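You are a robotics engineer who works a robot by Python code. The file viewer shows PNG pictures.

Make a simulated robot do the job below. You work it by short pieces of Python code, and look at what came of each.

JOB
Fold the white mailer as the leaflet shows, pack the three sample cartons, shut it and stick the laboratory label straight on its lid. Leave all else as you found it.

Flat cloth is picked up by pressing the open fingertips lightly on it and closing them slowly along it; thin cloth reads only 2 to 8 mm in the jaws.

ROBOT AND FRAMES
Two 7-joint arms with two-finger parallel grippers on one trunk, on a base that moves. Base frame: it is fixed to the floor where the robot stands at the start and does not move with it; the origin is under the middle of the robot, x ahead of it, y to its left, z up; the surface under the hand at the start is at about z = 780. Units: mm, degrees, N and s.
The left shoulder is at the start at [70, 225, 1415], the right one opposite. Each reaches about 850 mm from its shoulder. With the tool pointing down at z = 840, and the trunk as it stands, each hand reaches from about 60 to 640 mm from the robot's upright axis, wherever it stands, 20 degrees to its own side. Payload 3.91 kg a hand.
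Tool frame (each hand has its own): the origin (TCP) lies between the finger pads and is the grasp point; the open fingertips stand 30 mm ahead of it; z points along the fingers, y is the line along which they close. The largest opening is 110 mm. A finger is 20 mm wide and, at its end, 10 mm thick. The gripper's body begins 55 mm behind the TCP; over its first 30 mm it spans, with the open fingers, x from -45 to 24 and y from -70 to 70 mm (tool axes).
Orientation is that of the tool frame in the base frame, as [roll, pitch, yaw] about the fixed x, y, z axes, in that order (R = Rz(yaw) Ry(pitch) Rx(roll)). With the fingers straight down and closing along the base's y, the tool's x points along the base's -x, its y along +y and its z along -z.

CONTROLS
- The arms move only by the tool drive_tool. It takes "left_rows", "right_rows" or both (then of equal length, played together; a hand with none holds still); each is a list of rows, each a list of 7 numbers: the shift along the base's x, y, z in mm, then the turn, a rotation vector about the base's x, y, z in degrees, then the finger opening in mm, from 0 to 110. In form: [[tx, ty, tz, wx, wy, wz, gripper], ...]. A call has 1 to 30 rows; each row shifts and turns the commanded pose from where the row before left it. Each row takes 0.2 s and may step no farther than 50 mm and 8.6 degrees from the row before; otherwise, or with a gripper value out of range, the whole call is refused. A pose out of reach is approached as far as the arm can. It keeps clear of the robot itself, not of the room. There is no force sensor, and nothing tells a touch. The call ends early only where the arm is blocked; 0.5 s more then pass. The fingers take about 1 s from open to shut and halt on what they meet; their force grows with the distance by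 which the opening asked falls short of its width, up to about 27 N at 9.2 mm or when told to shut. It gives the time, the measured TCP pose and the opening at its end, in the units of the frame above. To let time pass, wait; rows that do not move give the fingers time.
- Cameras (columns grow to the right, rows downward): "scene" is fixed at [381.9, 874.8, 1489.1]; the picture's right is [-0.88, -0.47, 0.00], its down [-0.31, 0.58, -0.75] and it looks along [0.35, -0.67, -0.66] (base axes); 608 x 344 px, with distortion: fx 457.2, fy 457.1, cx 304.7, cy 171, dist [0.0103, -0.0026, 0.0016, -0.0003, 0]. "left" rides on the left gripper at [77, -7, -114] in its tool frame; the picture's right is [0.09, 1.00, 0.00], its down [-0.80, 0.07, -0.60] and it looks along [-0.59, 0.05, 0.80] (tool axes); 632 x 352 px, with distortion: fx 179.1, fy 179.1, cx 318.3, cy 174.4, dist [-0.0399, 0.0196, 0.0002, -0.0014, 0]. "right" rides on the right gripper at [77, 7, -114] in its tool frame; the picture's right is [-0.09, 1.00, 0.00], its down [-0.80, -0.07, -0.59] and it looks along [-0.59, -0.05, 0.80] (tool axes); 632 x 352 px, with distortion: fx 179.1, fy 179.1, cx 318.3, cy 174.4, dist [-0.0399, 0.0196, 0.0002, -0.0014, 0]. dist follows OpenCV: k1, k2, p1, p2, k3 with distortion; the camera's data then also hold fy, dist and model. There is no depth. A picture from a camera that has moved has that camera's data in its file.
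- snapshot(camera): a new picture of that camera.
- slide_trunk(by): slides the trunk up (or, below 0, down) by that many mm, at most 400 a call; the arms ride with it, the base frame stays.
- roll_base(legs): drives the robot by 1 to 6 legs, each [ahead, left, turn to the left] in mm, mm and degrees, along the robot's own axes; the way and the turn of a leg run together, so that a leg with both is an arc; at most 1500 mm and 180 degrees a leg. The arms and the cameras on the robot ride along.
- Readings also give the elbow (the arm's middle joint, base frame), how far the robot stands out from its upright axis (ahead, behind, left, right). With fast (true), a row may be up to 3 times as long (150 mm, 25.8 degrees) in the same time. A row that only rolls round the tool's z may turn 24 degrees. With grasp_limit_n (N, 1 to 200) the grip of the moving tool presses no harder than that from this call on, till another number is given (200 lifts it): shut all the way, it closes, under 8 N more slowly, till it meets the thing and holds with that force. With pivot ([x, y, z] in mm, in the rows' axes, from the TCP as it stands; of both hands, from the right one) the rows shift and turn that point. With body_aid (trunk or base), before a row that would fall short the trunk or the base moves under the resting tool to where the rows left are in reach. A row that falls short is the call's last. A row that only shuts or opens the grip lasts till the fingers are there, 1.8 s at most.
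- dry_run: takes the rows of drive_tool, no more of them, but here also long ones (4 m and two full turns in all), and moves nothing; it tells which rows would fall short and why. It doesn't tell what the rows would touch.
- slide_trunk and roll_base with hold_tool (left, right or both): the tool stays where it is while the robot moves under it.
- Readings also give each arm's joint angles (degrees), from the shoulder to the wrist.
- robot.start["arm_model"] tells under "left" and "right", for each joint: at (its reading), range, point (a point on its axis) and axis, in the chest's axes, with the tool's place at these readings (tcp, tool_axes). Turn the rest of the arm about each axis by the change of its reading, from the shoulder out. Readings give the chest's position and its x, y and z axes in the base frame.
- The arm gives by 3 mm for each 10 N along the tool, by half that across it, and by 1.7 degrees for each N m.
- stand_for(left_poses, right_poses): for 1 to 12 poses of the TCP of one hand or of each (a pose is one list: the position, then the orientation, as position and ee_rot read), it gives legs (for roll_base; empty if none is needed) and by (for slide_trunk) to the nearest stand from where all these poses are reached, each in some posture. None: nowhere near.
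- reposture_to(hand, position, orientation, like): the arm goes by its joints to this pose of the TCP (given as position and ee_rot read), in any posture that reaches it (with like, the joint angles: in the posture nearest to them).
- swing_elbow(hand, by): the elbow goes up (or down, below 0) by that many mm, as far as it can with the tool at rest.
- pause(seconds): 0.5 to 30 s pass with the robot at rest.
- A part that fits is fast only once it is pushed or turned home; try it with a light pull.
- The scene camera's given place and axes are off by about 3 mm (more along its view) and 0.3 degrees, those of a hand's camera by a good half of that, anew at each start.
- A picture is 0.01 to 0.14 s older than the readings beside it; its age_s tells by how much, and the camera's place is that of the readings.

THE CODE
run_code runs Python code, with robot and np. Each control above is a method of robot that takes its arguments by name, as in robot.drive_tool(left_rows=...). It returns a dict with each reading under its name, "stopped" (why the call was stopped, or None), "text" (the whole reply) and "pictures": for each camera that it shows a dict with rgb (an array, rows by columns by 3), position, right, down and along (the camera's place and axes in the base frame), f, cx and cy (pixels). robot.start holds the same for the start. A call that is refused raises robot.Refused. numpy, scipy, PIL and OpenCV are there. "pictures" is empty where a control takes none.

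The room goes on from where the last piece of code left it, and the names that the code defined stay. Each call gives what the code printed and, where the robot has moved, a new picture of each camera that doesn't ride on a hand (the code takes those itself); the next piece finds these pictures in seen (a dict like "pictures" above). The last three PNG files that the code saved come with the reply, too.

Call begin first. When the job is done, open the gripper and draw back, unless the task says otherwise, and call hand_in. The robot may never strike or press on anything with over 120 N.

Request:
begin()

```text
The code runs in /workdir/runs/start0.
time_s: 0.0
left_position: [384.8, 278.9, 1016.6]
left_ee_rot: [-180.0, -0.1, -180.0]
left_opening: 110.0
left_joint angles: [45.1, 62.9, -62.6, 110.8, -83.5, -22.6, 131.8]
left_elbow: [182.6, 483.7, 1312.2]
right_position: [383.5, -445.9, 965.3]
right_ee_rot: [180.0, -0.2, -180.0]
right_opening: 109.7
right_joint angles: [1.2, -0.6, 37.7, 99.1, -7.1, -99.6, -30.7]
right_elbow: [91.3, -232.5, 1114.6]
trunk travel left (down, up): [-910.0, 30.0]
robot x, y, heading: [2.3, 2.3, -0.0]
stands out: [464.0, 265.0, 560.0, 516.0]
chest position: [3.9, 0.7, 1414.5]
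chest axes: [[1.0, 0.0, -0.003], [0.0, 1.0, -0.0003], [0.003, 0.0003, 1.0]]
at 0 s; pictures: scene
```

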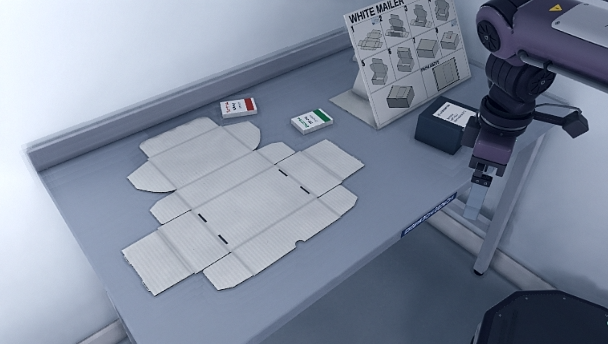

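```python
from PIL import Image
import cv2, json
print(robot.start.keys())
print(robot.start['arm_model'])
def save(p,name,s=2):
    im=Image.fromarray(p['rgb']); im=im.resize((int(im.width*s),int(im.height*s)),Image.LANCZOS); im.save(name)
sc=robot.start['pictures']['scene']
print({k:v for k,v in sc.items() if k!='rgb'})
save(sc,'scene.png',3)
for c in ['left','right']:
    r=robot.snapshot(camera=c); p=r['pictures'][c]
    print({k:v for k,v in p.items() if k!='rgb'})
    save(p,c+'.png',2)
```

```text
dict_keys(['stopped', 'text', 'time_s', 'left_position', 'left_ee_rot', 'left_opening', 'left_joint angles', 'left_elbow', 'right_position', 'right_ee_rot', 'right_opening', 'right_joint angles', 'right_elbow', 'trunk travel left (down, up)', 'robot x, y, heading', 'stands out', 'chest position', 'chest axes', 'pictures', 'arm_model'])
{'left': {'at': [45.12, 62.92, -62.6, 110.82, -83.54, -22.57, 131.78], 'range': [[-66.0, 170.0], [-23.0, 147.0], [-147.0, 147.0], [2.0, 144.0], [-84.0, 84.0], [-115.0, 115.0], [-172.0, 172.0]], 'point': [[65.8, 154.6, 0.4], [65.8, 224.6, 0.5], [94.9, 304.7, -28.3], [180.6, 483.6, -100.1], [396.0, 299.6, -136.4], [377.2, 278.1, -205.8], [377.5, 278.1, -260.8]], 'axis': [[0.0, -1.0, -0.0003], [0.7036, -0.0002, 0.7106], [-0.3235, -0.8905, 0.32], [-0.3335, -0.2092, -0.9193], [-0.6171, -0.6887, 0.3806], [-0.7457, 0.6663, -0.0035], [-0.005, -0.0003, 1.0]], 'slides': [False, False, False, False, False, False, False], 'tcp': [378.1, 278.2, -395.8], 'tool_axes': [[-1.0, 0.0, -0.005], [0.0, 1.0, 0.0003], [0.005, 0.0003, -1.0]]}, 'right': {'at': [1.24, -0.61, 37.7, 99.05, -7.05, -99.65, -30.73], 'range': [[-66.0, 170.0], [-23.0, 147.0], [-147.0, 147.0], [2.0, 144.0], [-84.0, 84.0], [-115.0, 115.0], [-172.0, 172.0]], 'point': [[65.8, -155.4, 0.3], [65.8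, -225.4, 0.3], [68.0, -224.4, -89.6], [89.0, -234.4, -299.3], [313.6, -408.7, -270.6], [377.0, -446.5, -257.7], [377.3, -446.5, -312.7]], 'axis': [[0.0, -1.0, -0.0003], [-0.9997, 0.0, -0.0246], [0.0246, 0.0109, -0.9996], [-0.6111, -0.7912, -0.0237], [0.1488, -0.0855, -0.9852], [-0.511, -0.8596, -0.0026], [0.0048, 0.0002, -1.0]], 'slides': [False, False, False, False, False, False, False], 'tcp': [378.0, -446.4, -447.7], 'tool_axes': [[-1.0, 0.0, -0.0048], [0.0, 1.0, 0.0002], [0.0048, 0.0002, -1.0]]}}
{'position': array([ 381.9,  874.8, 1489.1]), 'right': array([-0.8838, -0.4679,  0.    ]), 'down': array([-0.3076,  0.581 , -0.7535]), 'along': array([ 0.3526, -0.666 , -0.6574]), 'f': 457.2, 'cx': 304.7, 'cy': 171.0, 'fy': 457.1, 'dist': array([ 0.0103, -0.0026,  0.0016, -0.0003,  0.    ]), 'model': 'radial', 'age_s': 0.116}
{'position': array([ 307. ,  272.8, 1130. ]), 'right': array([-0.0888,  0.996 , -0.001 ]), 'down': array([0.8029, 0.0721, 0.5918]), 'along': array([ 0.5895,  0.0518, -0.8061]), 'f': 179.1, 'cx': 318.3, 'cy': 174.4, 'fy': 179.1, 'dist': array([-0.0399,  0.0196,  0.0002, -0.0014,  0.    ]), 'model': 'radial', 'age_s': 0.103}
{'position': array([ 307.6, -439.5, 1079.2]), 'right': array([0.087 , 0.9962, 0.001 ]), 'down': array([ 0.8007, -0.0706,  0.595 ]), 'along': array([ 0.5928, -0.0509, -0.8038]), 'f': 179.1, 'cx': 318.3, 'cy': 174.4, 'fy': 179.1, 'dist': array([-0.0399,  0.0196,  0.0002, -0.0014,  0.    ]), 'model': 'radial', 'age_s': 0.112}
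at 0 s; pictures: scene.png, left.png, right.png
```

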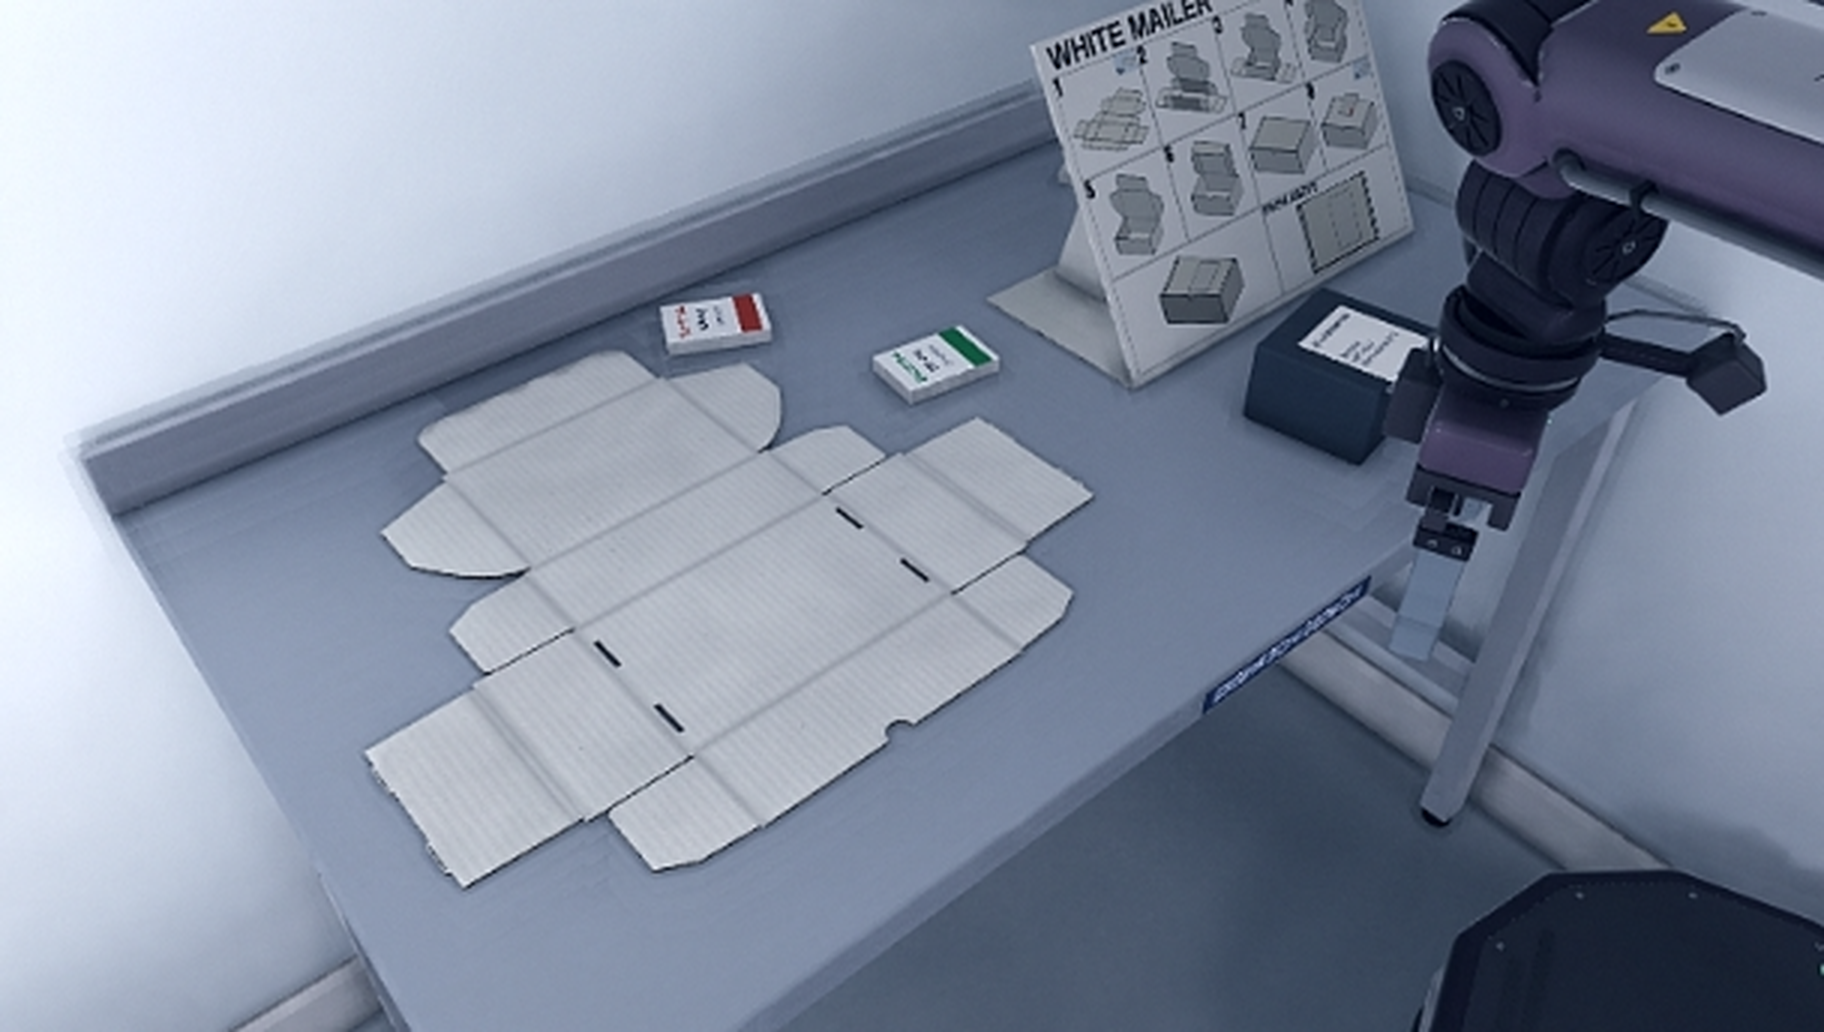

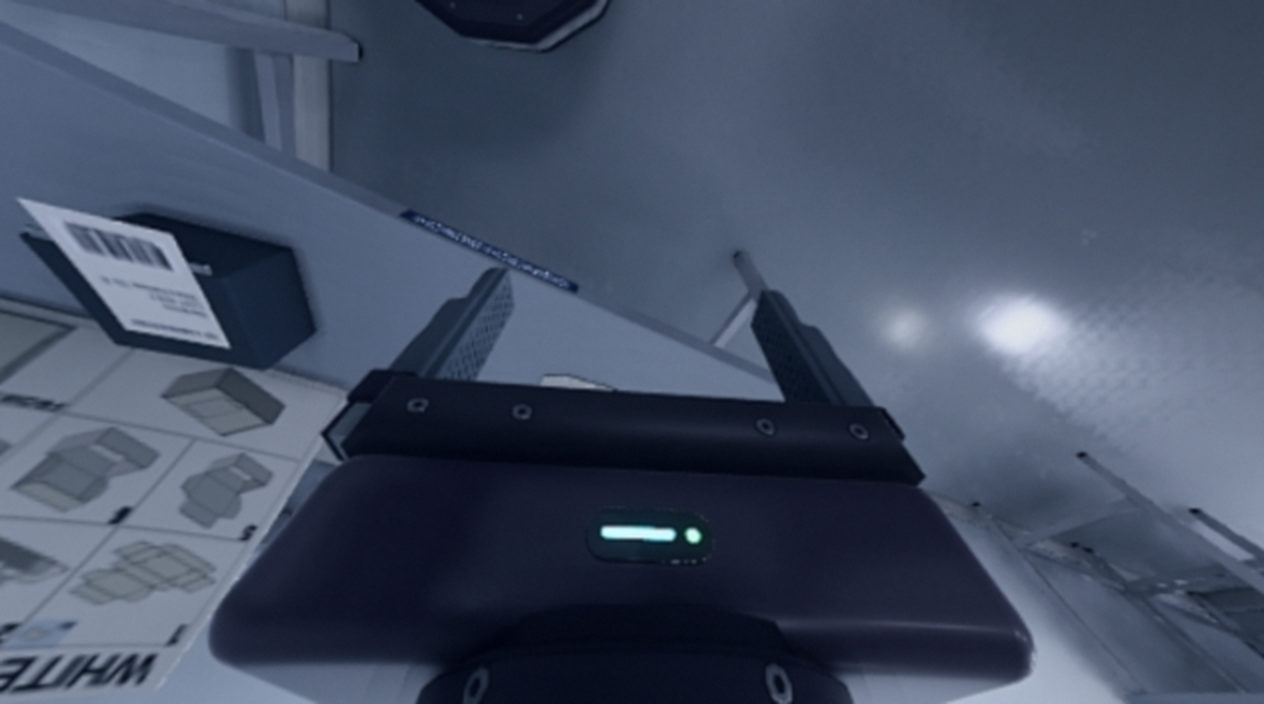

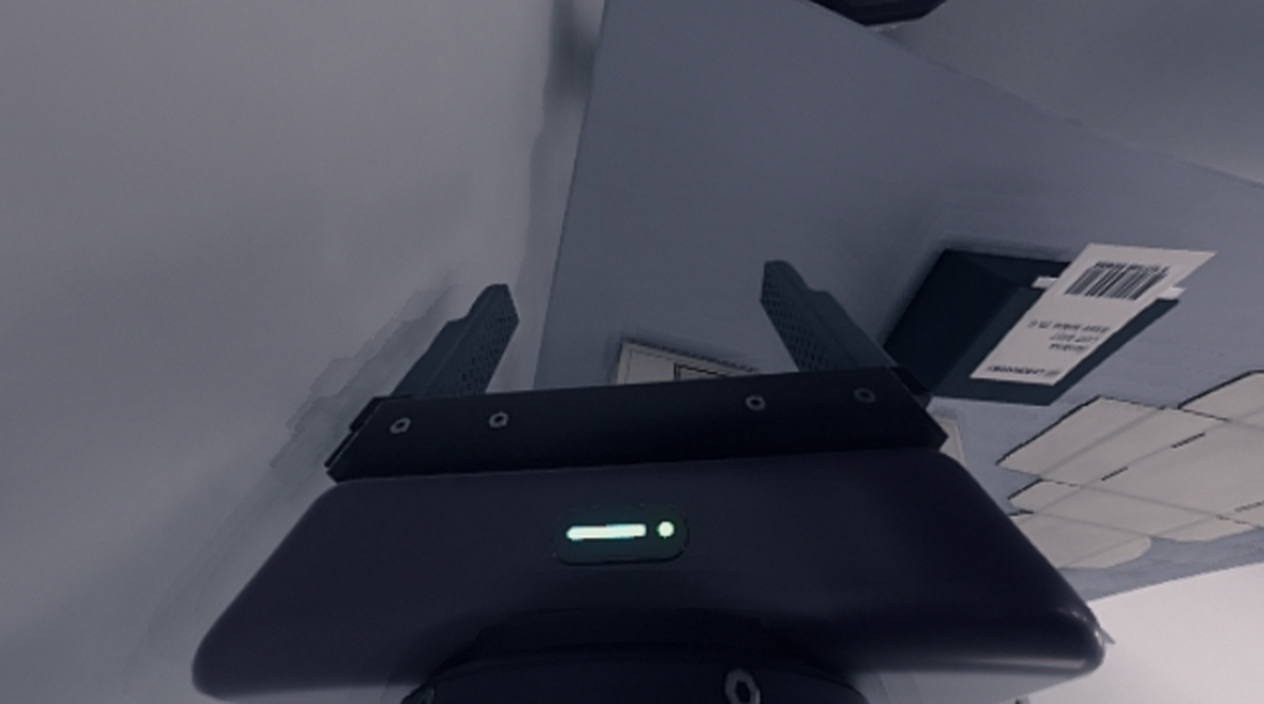

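```python
from scipy.spatial.transform import Rotation as Rot
def K_of(p): return np.array([[p['f'],0,p['cx']],[0,p.get('fy',p['f']),p['cy']],[0,0,1.]])
def Rc_of(p):
    R=np.array([p['right'],p['down'],p['along']],float)
    u,s,vt=np.linalg.svd(R); return u@vt
def ray(p,uv):
    uv=np.array(uv,float).reshape(-1,1,2)
    n=cv2.undistortPointsIter(uv,K_of(p),np.array(p['dist'],float),None,None,(3,50,1e-9)).reshape(-1,2)
    d=np.c_[n,np.ones(len(n))]@Rc_of(p)
    return d/np.linalg.norm(d,axis=1,keepdims=True)
def onz(p,uv,z):
    d=ray(p,uv); o=np.array(p['position'],float)
    return o+d*((z-o[2])/d[:,2])[:,None]
def proj(p,X):
    X=np.array(X,float).reshape(-1,3)
    c=(X-np.array(p['position']))@Rc_of(p).T
    z=np.where(c[:,2]>1e-3,c[:,2],1e-3)
    x=c[:,0]/z;y=c[:,1]/z
    k1,k2,p1,p2,k3=p['dist']; r2=x*x+y*y
    f=1+k1*r2+k2*r2*r2+k3*r2**3
    xd=x*f+2*p1*x*y+p2*(r2+2*x*x); yd=y*f+p1*(r2+2*y*y)+2*p2*x*y
    out=np.c_[xd*p['f']+p['cx'],yd*p.get('fy',p['f'])+p['cy']]
    out[(c[:,2]<1)|(r2>6)]=-1e4
    return out
def tri(obs):
    A=np.zeros((3,3));b=np.zeros(3)
    for p,uv in obs:
        d=ray(p,uv)[0];M=np.eye(3)-np.outer(d,d);A+=M;b+=M@np.array(p['position'])
    X=np.linalg.solve(A,b)
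    return X,[np.round(proj(p,X)[0]-np.array(uv),1) for p,uv in obs]
np.set_printoptions(precision=1,suppress=True,linewidth=150)
pts={'tbl_front1':(790/3,1025/3),'tbl_front2':(1205/3,700/3),'tbl_front3':(1370/3,577/3),'tbl_backleft':(115/3,515/3),'tbl_left':(390/3,1000/3),'tbl_back2':(1050/3,145/3),
'baseFL':(693/3,757/3),'baseFR':(952/3,594/3),'baseBL':(575/3,629/3),'baseBR':(825/3,493/3),'lidL':(529/3,570/3),'lidR':(762/3,451/3),'lidL2':(445/3,482/3),'lidR2':(665/3,378/3),
'sideLF':(465/3,887/3),'sideLB':(365/3,752/3),'sideRF':(1094/3,495/3),'sideRB':(978/3,418/3),'frontL':(762/3,826/3),'frontR':(1022/3,650/3)}
for k,v in pts.items(): print(k,onz(sc,v,780)[0])
```

```text
tbl_front1 [622.2 566.6 780. ]
tbl_front2 [497.1 234.7 780. ]
tbl_front3 [427.8  61.3 780. ]
tbl_backleft [1314.3  450.4  780. ]
tbl_left [827.3 657.8 780. ]
tbl_back2 [ 923.5 -478.3  780. ]
baseFL [776.4 438.  780. ]
baseFR [695.1 223.6 780. ]
baseBL [917.8 381.7 780. ]
baseBR [836.6 168.3 780. ]
lidL [987.1 348.9 780. ]
lidR [910.3 146.3 780. ]
lidL2 [1114.4  299.6  780. ]
lidR2 [1042.5   98.8  780. ]
sideLF [840.5 582.5 780. ]
sideLB [968.5 534.4 780. ]
sideRF [645.5  69.9 780. ]
sideRB [771.7  21.8 780. ]
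frontL [707.2 462.7 780. ]
frontR [626.2 250.8 780. ]
at 0 s; pictures: none, as the robot has not moved
```

```python
pts={'leafL':(1135/3,388/3),'leafR':(1415/3,232/3),'leaffoot':(988/3,298/3),'stand1':(1245/3,415/3),'stand2':(1357/3,463/3),'red':(716/3,318/3),'green':(936/3,358/3),'white?':(1062/3,180/3)}
for k,v in pts.items(): print(k,onz(sc,v,780)[0])
TH=np.radians(-21.0)
def setframe(th):
    global TH,U,V,RT
    TH=th; U=np.array([np.cos(th),np.sin(th),0]);V=np.array([-np.sin(th),np.cos(th),0]);RT=np.c_[U,V,[0,0,1]]
setframe(TH)
def W(p): return RT@np.array(p,float)
def T(p): return np.array(p,float)@RT
def topview(p,z,u0,u1,v0,v1,s=1.0,grid=50,name=None):
    # image: right = -v , up = +u
    us=np.arange(u1,u0,-1/s); vs=np.arange(v1,v0,-1/s)
    VV,UU=np.meshgrid(vs,us)
    X=np.c_[UU.ravel(),VV.ravel(),np.full(UU.size,z)]@RT.T
    uv=proj(p,X).astype(np.float32)
    im=cv2.remap(p['rgb'],uv[:,0].reshape(UU.shape),uv[:,1].reshape(UU.shape),cv2.INTER_CUBIC)
    im=np.ascontiguousarray(im)
    if grid:
        ov=im.copy()
        for u in np.arange(np.ceil(u0/grid)*grid,u1,grid):
            y=int(round((u1-u)*s)); cv2.line(ov,(0,y),(im.shape[1],y),(255,255,0),1)
        for v in np.arange(np.ceil(v0/grid)*grid,v1,grid):
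            x=int(round((v1-v)*s)); cv2.line(ov,(x,0),(x,im.shape[0]),(255,255,0),1)
        im=cv2.addWeighted(ov,0.3,im,0.7,0)
        for u in np.arange(np.ceil(u0/grid)*grid,u1,grid):
            y=int(round((u1-u)*s)); cv2.putText(im,str(int(u)),(2,y-2),0,0.4,(255,255,0),1)
        for v in np.arange(np.ceil(v0/grid)*grid,v1,grid):
            x=int(round((v1-v)*s)); cv2.putText(im,str(int(v)),(x+2,12),0,0.4,(255,255,0),1)
    if name: Image.fromarray(im).save(name)
    return im
topview(sc,780,300,1100,-500,950,1.1,50,'top.png');
```

```text
leafL [668.9 -82.  780. ]
leafR [ 513.2 -472.9  780. ]
leaffoot [ 846.4 -154.   780. ]
stand1 [571.6 -89.2 780. ]
stand2 [470.4 -68.9 780. ]
red [1057.2   -2.9  780. ]
green [844.4 -41.2 780. ]
white? [ 878.2 -407.3  780. ]
at 0 s; pictures: top.png
```

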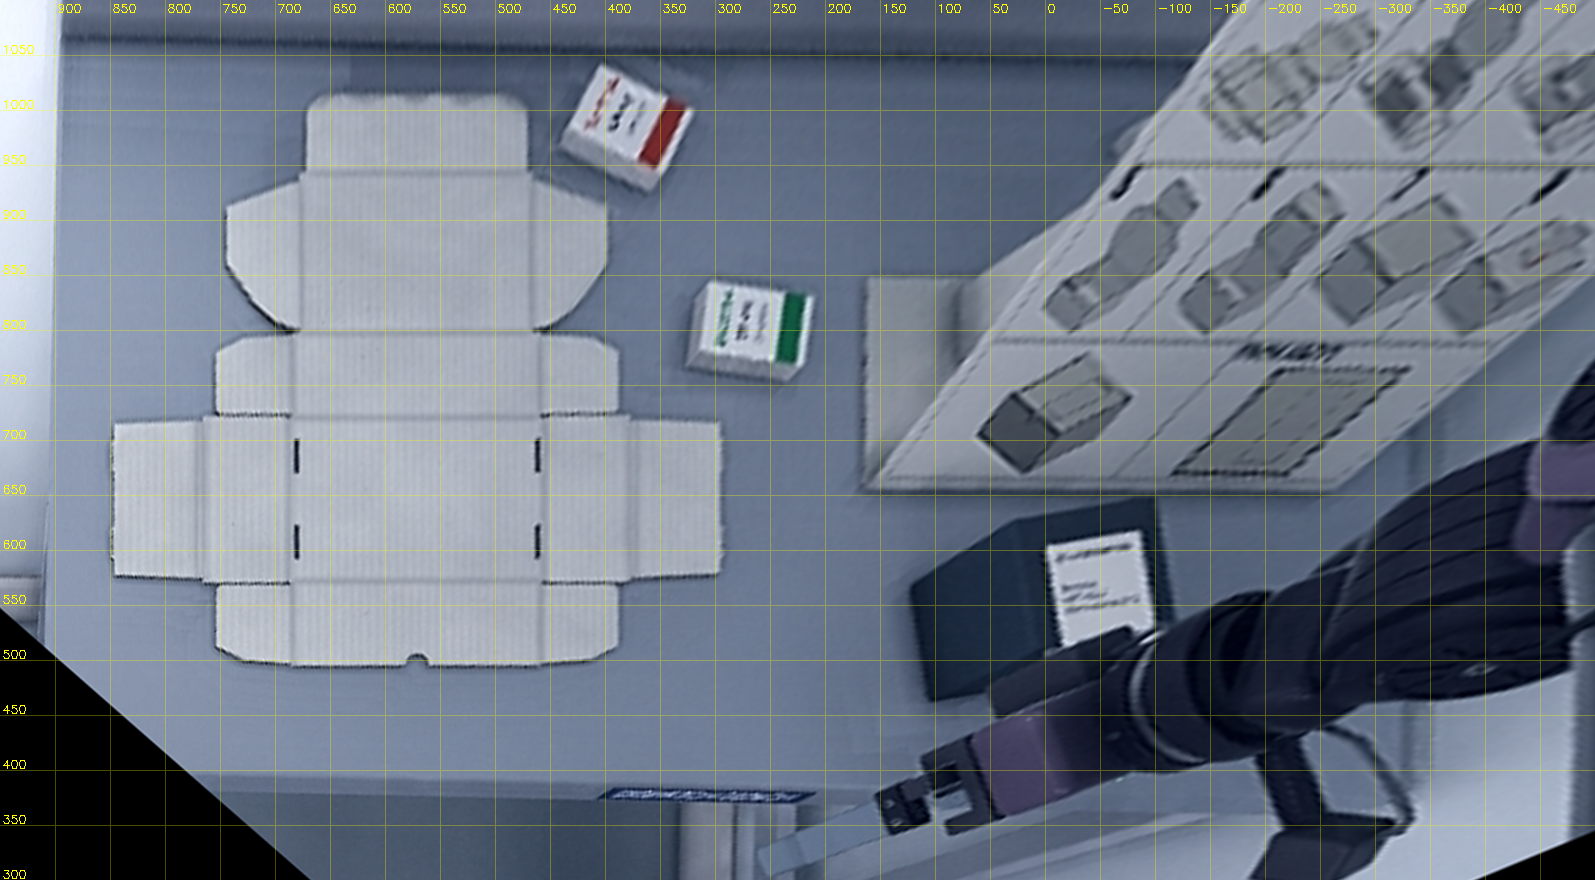

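```python
S={'r':robot.start}
def unit(a): a=np.array(a,float); return a/np.linalg.norm(a)
def ori(z,x):
    z=unit(z); x=np.array(x,float); x=unit(x-z*(x@z)); return np.c_[x,np.cross(z,x),z]
def meas(h,r=None):
    r=r or S['r']
    return T(r[h+'_position']), RT.T@Rot.from_euler('xyz',r[h+'_ee_rot'],degrees=True).as_matrix(), r[h+'_opening']
CMD={}
def sync(hs=('left','right')):
    for h in hs:
        p,R,o=meas(h); CMD[h]=[p,R,CMD[h][2] if h in CMD else 110.]
sync()
def status():
    r=S['r']
    for h in ('left','right'):
        p,R,o=meas(h)
        e=Rot.from_matrix(R@CMD[h][1].T).as_rotvec(degrees=True)
        print(h,'p',p,'err',p-CMD[h][0],'rot',e,'z',np.round(R[:,2],2).tolist(),'x',np.round(R[:,0],2).tolist(),'o',o,'\n   q',r[h+'_joint angles'],'elb',T(r[h+'_elbow']))
    print('t',r['time_s'],'stopped',r['stopped'],'chest',T(r['chest position']))
def interp(a,b,n):
    rv=Rot.from_matrix(b[1]@a[1].T).as_rotvec()
    return [[a[0]+(b[0]-a[0])*k/n,Rot.from_rotvec(rv*k/n).as_matrix()@a[1],b[2]] for k in range(1,n+1)]
def nsteps(a,b,step,ang):
    return int(max(1,np.ceil(np.linalg.norm(b[0]-a[0])/step),np.ceil(Rot.from_matrix(b[1]@a[1].T).magnitude()*180/np.pi/ang)))
def torows(a,path):
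    rows=[]
    for b in path:
        rows.append([*W(b[0]-a[0]),*W(Rot.from_matrix(b[1]@a[1].T).as_rotvec(degrees=True)),float(b[2])]); a=b
    return [[float(x) for x in r] for r in rows]
def fill(prev,w):
    if w is None: return prev
    w=list(w)+[None]*(3-len(w))
    return [prev[0] if w[0] is None else np.array(w[0],float), prev[1] if w[1] is None else w[1], prev[2] if w[2] is None else w[2]]
def plan(L=None,R=None,step=35,ang=7,start=None):
    ws={h:w for h,w in (('left',L),('right',R)) if w is not None}
    n=max(len(w) for w in ws.values()); cur={h:(start or CMD)[h] for h in ws}; paths={h:[] for h in ws}
    for i in range(n):
        nxt={h:fill(cur[h],ws[h][i] if i<len(ws[h]) else None) for h in ws}
        k=max(nsteps(cur[h],nxt[h],step,ang) for h in ws)
        for h in ws: paths[h]+=interp(cur[h],nxt[h],k)
        cur=nxt
    return paths
def go(L=None,R=None,step=35,ang=7,quiet=False,**kw):
    paths=plan(L,R,step,ang); n=len(next(iter(paths.values())))
    for i in range(0,n,30):
        args={h+'_rows':torows(CMD[h],paths[h][i:i+30]) for h in paths}
        r=robot.drive_tool(**args,**kw); S['r']=r
        for h in paths: CMD[h]=paths[h][i:i+30][-1]
        if r['stopped']:
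            print('STOPPED',r['stopped']); print(r['text']); sync(list(paths)); status(); raise RuntimeError('stopped')
    if not quiet: status()
    return r
def dry(L=None,R=None,step=60,ang=15):
    paths=plan(L,R,step,ang)
    n=len(next(iter(paths.values())))
    if n>30: paths=plan(L,R,step*n/24,ang*n/24)
    r=robot.dry_run(**{h+'_rows':torows(CMD[h],paths[h][:30]) for h in paths}); print(r['text']); return r
def snap(c,name=None,s=2,rot=False):
    p=robot.snapshot(camera=c)['pictures'][c]
    if name:
        im=Image.fromarray(p['rgb']); 
        if rot: im=im.rotate(180)
        im.resize((int(im.width*s),int(im.height*s)),Image.LANCZOS).save(name)
    return p
pr=snap('right')
print(T(onz(pr,[(302,1),(268,190)],780)))
DOWN=ori((0,0,-1),(-1,0,0))
r=go(L=[(CMD['left'][0]+[0,0,40],)],R=[(CMD['right'][0]+[-30,40,90],)])
print(r['text'])
```

```text
[[ 408.8 -330.5  780. ]
 [ 729.8 -334.4  780. ]]
left p [ 258.4  397.3 1059.6] err [-0.9 -1.   3. ] rot [ 0.  -0.1  0. ] z [0.0, -0.0, -1.0] x [-0.93, -0.36, 0.0] o 110.0 
   q [63.7, 66.7, -77.7, 116.3, -83.6, -14.5, 137.7] elb [   4.4  529.4 1357.9]
right p [ 494.5 -247.3 1036.1] err [  6.7  -8.5 -19.2] rot [0. 0. 0.] z [-0.0, -0.0, -1.0] x [-0.93, -0.36, 0.0] o 109.7 
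   q [-6.2, 11.9, 17.8, 112.1, 34.9, -113.5, -49.6] elb [ 157.7 -251.3 1124.9]
t 2.6 stopped None chest [   3.3    1.9 1414.6]
time_s: 2.6
left_position: [383.6, 278.3, 1059.6]
left_ee_rot: [-180.0, 0.0, -180.0]
left_opening: 110.0
left_joint angles: [63.7, 66.7, -77.7, 116.3, -83.6, -14.5, 137.7]
left_elbow: [193.8, 492.7, 1357.9]
right_position: [373.0, -408.1, 1036.1]
right_ee_rot: [180.0, -0.2, -180.0]
right_opening: 109.7
right_joint angles: [-6.2, 11.9, 17.8, 112.1, 34.9, -113.5, -49.6]
right_elbow: [57.2, -291.1, 1124.9]
right hand out of reach, approached as far as the arm can: row 3 (row 3: the arm would meet the robot's body; short by 23.0 mm and 0.0 degrees)
left joints allow a turn about the tool's z of: [310.0, -30.0]
right joints allow a turn about the tool's z of: [0.0, -160.0]
trunk travel left (down, up): [-910.0, 30.0]
robot x, y, heading: [2.3, 2.3, -0.0]
stands out: [457.0, 265.0, 564.0, 478.0]
chest position: [3.8, 0.6, 1414.6]
chest axes: [[1.0, 0.0, -0.0029], [0.0, 1.0, -0.0002], [0.0029, 0.0002, 1.0]]
at 3 s; pictures: scene
```

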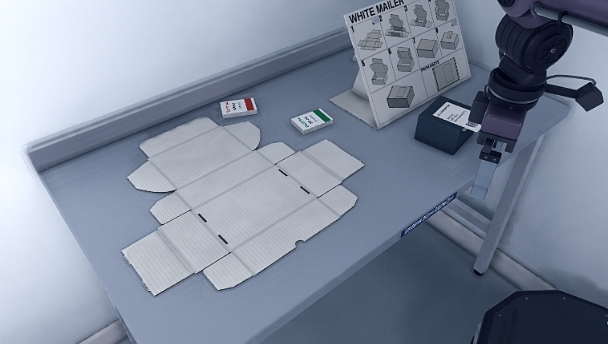

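```python
AM=robot.start['arm_model']
def fk(h,q,full=False):
    m=AM[h]; R=np.eye(3); t=np.zeros(3); pts=[];axs=[]
    for i in range(7):
        a=unit(m['axis'][i]); p=np.array(m['point'][i])
        pts.append(R@p+t); axs.append(R@a)
        th=np.radians(q[i]-m['at'][i]); Kx=np.array([[0,-a[2],a[1]],[a[2],0,-a[0]],[-a[1],a[0],0]])
        Ri=np.eye(3)+np.sin(th)*Kx+(1-np.cos(th))*Kx@Kx
        t=R@(p-Ri@p)+t; R=R@Ri
    P=R@np.array(m['tcp'])+t; Rt=R@np.array(m['tool_axes']).T
    return (P,Rt,np.array(pts),np.array(axs)) if full else (P,Rt)
for h in ('left','right'):
    P,Rt=fk(h,S['r'][h+'_joint angles']); C=np.array(S['r']['chest axes']).T
    print(C@P+S['r']['chest position'],S['r'][h+'_position']); print(np.round(Rt,2).tolist())
    P,Rt,pts,axs=fk(h,[0]*7,True); print(P,np.round(Rt,2).tolist());print(pts);print(axs)
def base_to(u,v,hd=None,**kw):
    x,y,h=S['r']['robot x, y, heading']; hd=np.degrees(TH) if hd is None else hd
    d=W([u,v,0])[:2]-[x,y]; c,s=np.cos(np.radians(h)),np.sin(np.radians(h))
    r=robot.roll_base(legs=[[float(c*d[0]+s*d[1]),float(-s*d[0]+c*d[1]),float(hd-h)]],**kw); S['r']=r
    x,y,h=r['robot x, y, heading']; print('base',T([x,y,0])[:2],h,r['stopped']); sync(); return r
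base_to(0,250,0)
r=base_to(0,250)
print(r['text'])
```

```text
[ 379.7  279.  1059.8] [383.6, 278.3, 1059.6]
[[-1.0, -0.0, 0.0], [-0.0, 1.0, 0.0], [-0.0, 0.0, -1.0]]
[  68.3  225.  -849.4] [[-1.0, 0.0, 0.0], [0.0, 1.0, 0.0], [-0.0, 0.0, -1.0]]
[[  65.8  154.6    0.4]
 [  65.9  224.6    0.5]
 [  66.1  224.6  -89.5]
 [  86.8  224.7 -299.4]
 [  67.6  224.8 -584.4]
 [  67.8  224.8 -659.4]
 [  67.9  224.9 -714.4]]
[[ 0. -1. -0.]
 [ 1.  0.  0.]
 [-0. -0.  1.]
 [ 0. -1. -0.]
 [ 1.  0.  0.]
 [-0. -1. -0.]
 [-0. -0.  1.]]
[ 370.3 -407.9 1037.6] [373.0, -408.1, 1036.1]
[[-1.0, -0.0, 0.0], [-0.0, 1.0, -0.0], [-0.0, -0.0, -1.0]]
[  68.5 -225.1 -849.6] [[-1.0, -0.0, 0.0], [-0.0, 1.0, 0.0], [-0.0, 0.0, -1.0]]
[[  65.8 -155.4    0.3]
 [  65.8 -225.4    0.3]
 [  66.1 -225.4  -89.6]
 [  86.7 -225.3 -299.6]
 [  67.5 -225.2 -584.7]
 [  67.8 -225.3 -659.6]
 [  68.  -225.2 -714.6]]
[[ 0. -1. -0.]
 [-1. -0. -0.]
 [ 0.  0. -1.]
 [ 0. -1. -0.]
 [-1. -0. -0.]
 [ 0. -1. -0.]
 [ 0.  0. -1.]]
base [  4.  244.9] 0.2 None
base [ -5.7 246.7] -21.3 None
time_s: 6.7
left_position: [544.6, 354.8, 1058.6]
left_ee_rot: [-179.9, -0.1, 158.7]
left_opening: 110.0
left_joint angles: [63.7, 66.6, -77.7, 116.3, -83.6, -14.5, 137.7]
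left_elbow: [446.2, 621.9, 1360.4]
right_position: [286.6, -281.0, 1037.4]
right_ee_rot: [-179.9, -0.1, 158.7]
right_opening: 109.7
right_joint angles: [-6.4, 11.8, 17.9, 112.2, 34.9, -113.5, -49.6]
right_elbow: [34.1, -59.5, 1123.0]
trunk travel left (down, up): [-910.0, 30.0]
robot x, y, heading: [83.1, 232.3, -21.3]
stands out: [457.0, 265.0, 565.0, 478.0]
chest position: [92.0, 234.3, 1415.0]
chest axes: [[0.9318, -0.363, -0.0029], [0.3629, 0.9318, -0.0006], [0.0029, -0.0005, 1.0]]
at 7 s; pictures: scene
```

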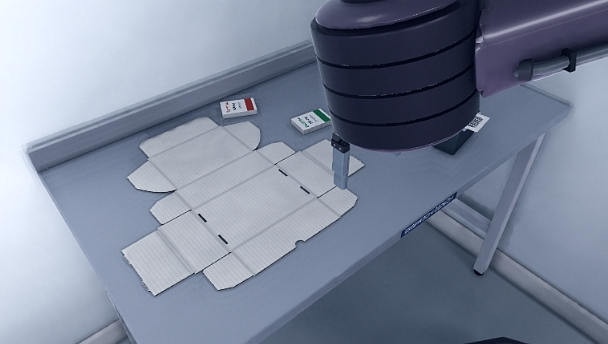

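```python
def chest():
    r=S['r']; return T(r['chest position']), RT.T@np.array(r['chest axes']).T
def ik1(h,p,R,q0,ch=None,it=60):
    c,C=ch or chest(); pc=C.T@(np.array(p,float)-c); Rc=C.T@R
    lo,hi=np.array(AM[h]['range']).T; q=np.clip(np.array(q0,float),lo,hi)
    for i in range(it):
        P,Rt,pts,axs=fk(h,q,True)
        e=np.r_[(pc-P)/300,Rot.from_matrix(Rc@Rt.T).as_rotvec()]
        if np.linalg.norm(e)<2e-3: return q,True
        J=np.r_[np.cross(axs,P-pts).T/300,axs.T]
        dq=J.T@np.linalg.solve(J@J.T+1e-3*np.eye(6),e)
        bad=((q>=hi-1e-6)&(dq>0))|((q<=lo+1e-6)&(dq<0))
        if bad.any():
            J[:,bad]=0; dq=J.T@np.linalg.solve(J@J.T+1e-3*np.eye(6),e)
        m=np.abs(dq).max(); dq*=min(1,0.4/m) if m>0 else 1
        q=np.clip(q+np.degrees(dq),lo,hi)
    return q,False
def margin(h,q):
    lo,hi=np.array(AM[h]['range']).T; return float(np.min(np.minimum(q-lo,hi-q)))
def iks(h,p,R,n=14,ch=None):
    rng=np.random.default_rng(0); lo,hi=np.array(AM[h]['range']).T; out=[]
    for i in range(n):
        q0=np.array([rng.uniform(-20,80),rng.uniform(0,80),rng.uniform(-80,80),rng.uniform(40,110),rng.uniform(-50,50),rng.uniform(-80,60),rng.uniform(-140,140)])
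        q,ok=ik1(h,p,R,q0,ch,40)
        if ok: out.append((margin(h,q),q))
    out.sort(key=lambda a:-a[0]); return out
def tilt(fwd=0,left=0,x=(-1,0,0)):
    z=unit([np.tan(np.radians(fwd)),np.tan(np.radians(left)),-1]); return ori(z,x)
_go=go
def go(L=None,R=None,step=35,ang=7,quiet=False,**kw):
    paths=plan(L,R,step,ang); n=len(next(iter(paths.values())))
    for i in range(0,n,30):
        args={h+'_rows':torows(CMD[h],paths[h][i:i+30]) for h in paths}
        r=robot.drive_tool(**args,**kw); S['r']=r
        for h in paths: CMD[h]=paths[h][i:i+30][-1]
        if r['stopped'] or 'out of reach' in r['text'] or 'short by' in r['text']:
            print('STOPPED',r['stopped']); print([l for l in r['text'].split('\n') if 'reach' in l or 'short' in l or 'block' in l]); status(); sync(list(paths)); raise RuntimeError('stopped')
    if not quiet: status()
    return r
Rl=tilt(50)
for m,q in iks('right',(600,-45,1000),Rl)[:4]: print(m,q)
dry(R=[((600,-45,1000),Rl)]);
```

```text
52.85521614126135 [  7.6  37.8 -21.7  91.1 -12.6 -36.7  49.2]
52.80196752634983 [ 11.4  43.3 -29.5  91.2 -11.5 -35.7  56.7]
52.7674335136102 [ 15.8  47.7 -37.3  91.2 -10.4 -34.9  63.1]
52.6685496560128 [ 31.3  55.7 -60.3  91.3  -7.6 -33.3  77.7]
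right hand would fall short: row 3, 4, 5 (row 3: the arm would meet the robot's body; short by 41.0 mm and 8.0 degrees; another posture of the arm reaches the last pose; with body_aid the robot looks for a place from which the rows are in reach)
at 7 s; pictures: scene
```

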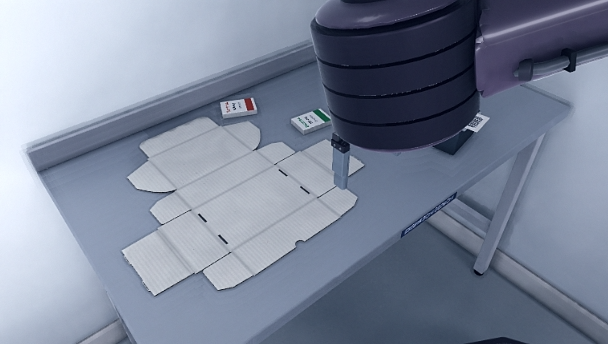

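```python
def repo(h,p,R,like=None):
    kw={} if like is None else {'like':[float(x) for x in like]}
    r=robot.reposture_to(hand=h,position=[float(x) for x in W(p)],orientation=[float(x) for x in Rot.from_matrix(RT@R).as_euler('xyz',degrees=True)],**kw)
    S['r']=r; CMD[h]=[np.array(p,float),R,CMD[h][2]]; status(); return r
s=iks('right',(470,-45,1030),Rl); print(s[:2])
repo('right',(470,-45,1030),Rl,s[0][1])
go(R=[((610,-45,990),Rl)])
p=snap('right','right.png',3,True)
```

```text
[(25.68670595501979, array([-24.8,  24.6,   4.7, 118.3, -14.7, -41.4,  32.4])), (25.556541775200856, array([-24.6,  38.3,  -2.4, 118.4,  -9.5, -40. ,  43.8]))]
left p [ 381.3  526.3 1058.6] err [ 0.  -0.1  0. ] rot [0. 0. 0.] z [-0.0, -0.0, -1.0] x [-1.0, 0.01, 0.0] o 110.0 
   q [63.7, 66.5, -77.7, 116.2, -83.7, -14.4, 137.7] elb [ 197.1  741.7 1358.8]
right p [ 470.3  -45.3 1030.1] err [ 0.3 -0.3  0.1] rot [-0.1  0.  -0.2] z [0.77, -0.0, -0.64] x [-0.64, 0.0, -0.77] o 109.7 
   q [-25.3, 23.6, 5.0, 119.0, -14.6, -41.7, 31.5] elb [ -30.3  -94.  1159. ]
t 9.1 stopped None chest [   1.6  251.4 1414.6]
left p [ 381.2  526.3 1058.6] err [-0.1 -0.1  0. ] rot [0. 0. 0.] z [-0.0, -0.0, -1.0] x [-1.0, 0.01, 0.0] o 110.0 
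   q [63.7, 66.7, -77.7, 116.5, -83.6, -14.4, 137.8] elb [ 192.5  742.7 1356.1]
right p [609.  -45.  990.2] err [-1.   0.   0.2] rot [-0.1  0.1 -0.1] z [0.76, -0.0, -0.64] x [-0.64, -0.0, -0.76] o 109.7 
   q [3.5, 20.3, -4.7, 88.8, -13.3, -38.9, 26.6] elb [ 103.2  -80.2 1134.2]
t 11.2 stopped None chest [   1.   251.  1414.4]
at 11 s; pictures: scene, right.png
```

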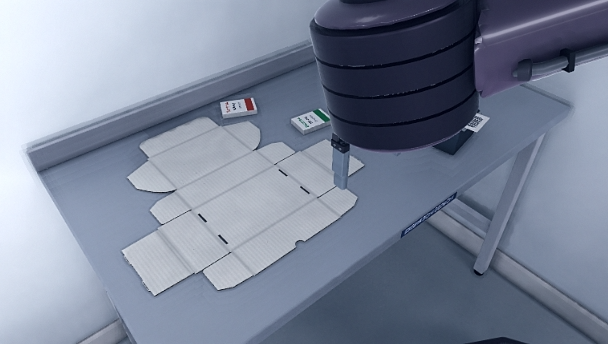

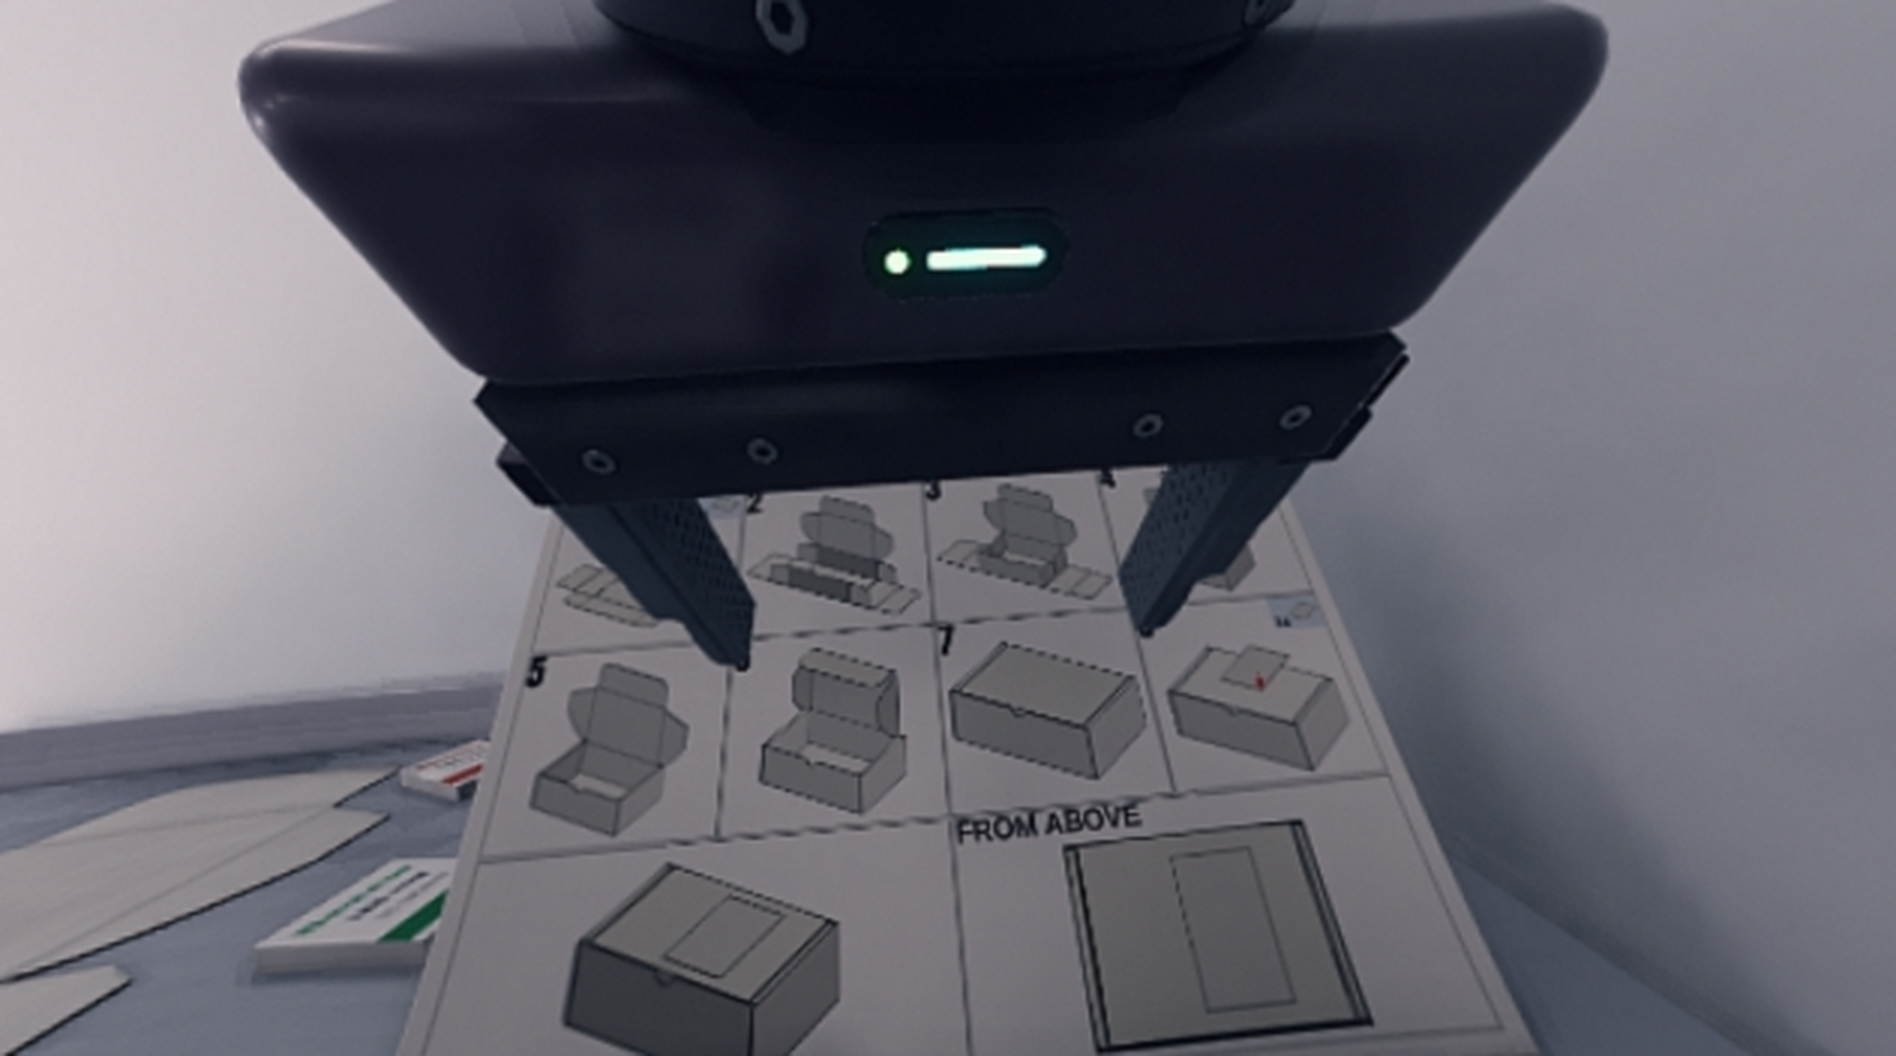

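```python
def ur(x,y,s=3): return (631-((x+0.5)/s-0.5),351-((y+0.5)/s-0.5))
pA=p
for a,b in [((951,820),(1261,211)),((478,862),(1113,280)),((1390,775),(1392,146)),((931,625),(1234,114))]:
    X,e=tri([(pA,ur(*a)),(sc,(b[0]/3-.33,b[1]/3-.33))]); print(T(X),e)
go(R=[((630,-45,1080),tilt(55))],quiet=True)
pB=snap('right','rightB.png',3,True)
```

```text
[699.9 -48.2 861.1] [array([ 0.1, -1.4]), array([-0.1, -0.6])]
[699.7 154.4 864.9] [array([-0.4,  0.9]), array([0.1, 0.4])]
[ 694.  -249.5  864.2] [array([ 0.1, -1.5]), array([ 0.1, -0.7])]
[745.6 -46.8 940.2] [array([ 0.1, -0.2]), array([ 0. , -0.1])]
at 13 s; pictures: scene, rightB.png
```

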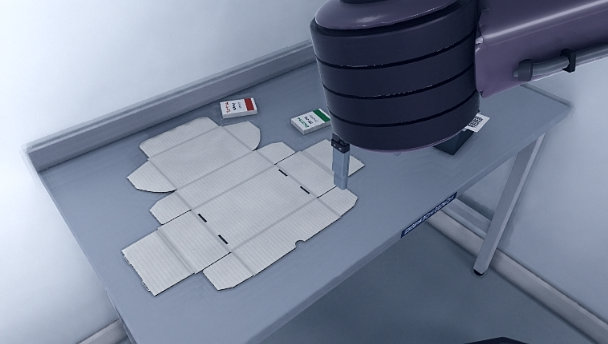

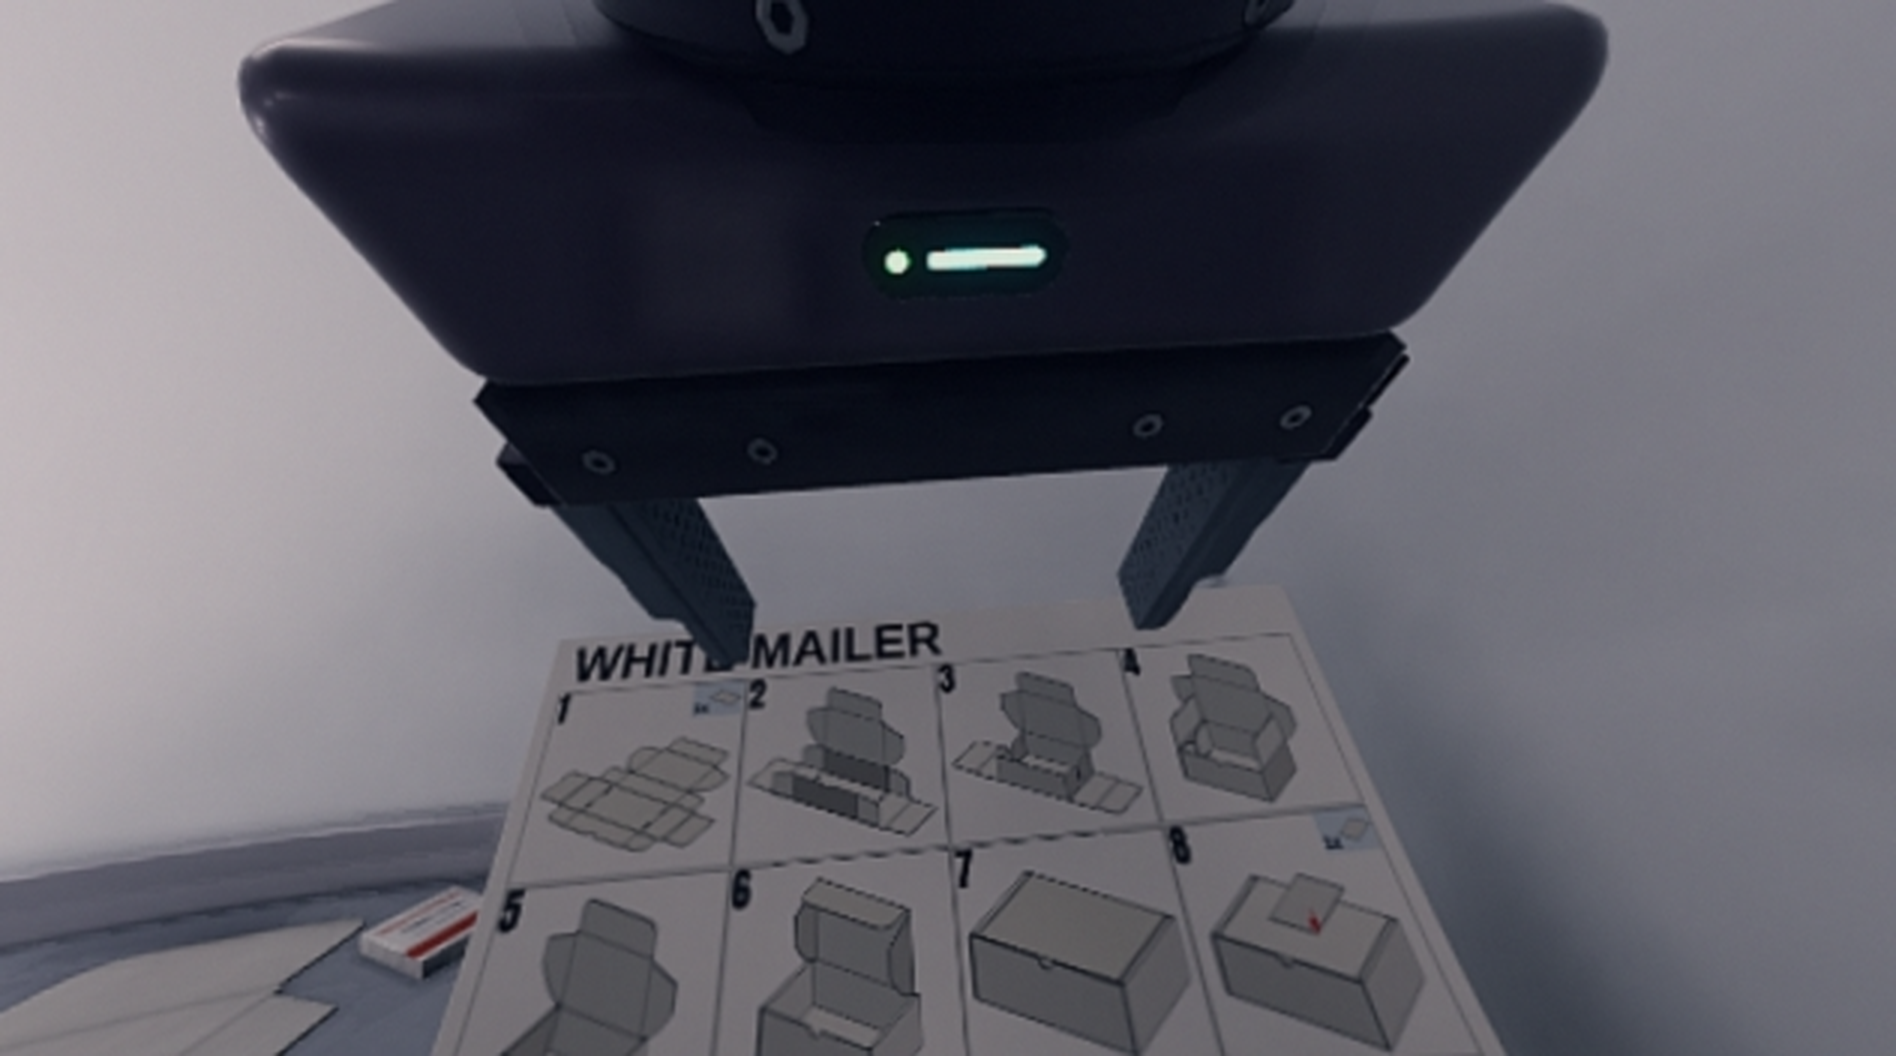

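```python
def planeview(p,O,ex,ey,x0,x1,y0,y1,s,name=None):
    xs=np.arange(x0,x1,1/s); ys=np.arange(y1,y0,-1/s); XX,YY=np.meshgrid(xs,ys)
    X=(np.array(O)+XX.ravel()[:,None]*np.array(ex)+YY.ravel()[:,None]*np.array(ey))@RT.T
    uv=proj(p,X).astype(np.float32)
    im=cv2.remap(p['rgb'],uv[:,0].reshape(XX.shape),uv[:,1].reshape(XX.shape),cv2.INTER_CUBIC)
    if name: Image.fromarray(im).save(name)
    return im
def stretch(im,lo=1,hi=99.5):
    a,b=np.percentile(im,[lo,hi]); return np.clip((im.astype(float)-a)/(b-a)*255,0,255).astype(np.uint8)
LO=np.array([699,-48,862.]); lex=unit([-0.014,-1,0]); ley=unit([0.5,0,0.866])
go(R=[((680,-45,1030),tilt(60))],quiet=True)
pC=snap('right')
go(R=[((640,-140,930),tilt(55))],quiet=True)
pD=snap('right')
go(R=[((610,-45,1000),tilt(50))],quiet=True)
Image.fromarray(stretch(planeview(pC,LO,lex,ley,-215,215,-20,215,3.5))).save('l1.png')
Image.fromarray(stretch(planeview(pD,LO,lex,ley,-215,215,-100,100,3.5))).save('l2.png')
Image.fromarray(stretch(planeview(pA,LO,lex,ley,-215,215,-100,100,3.5))).save('l3.png')
```

```text
at 17 s; pictures: scene, l1.png, l2.png, l3.png
```

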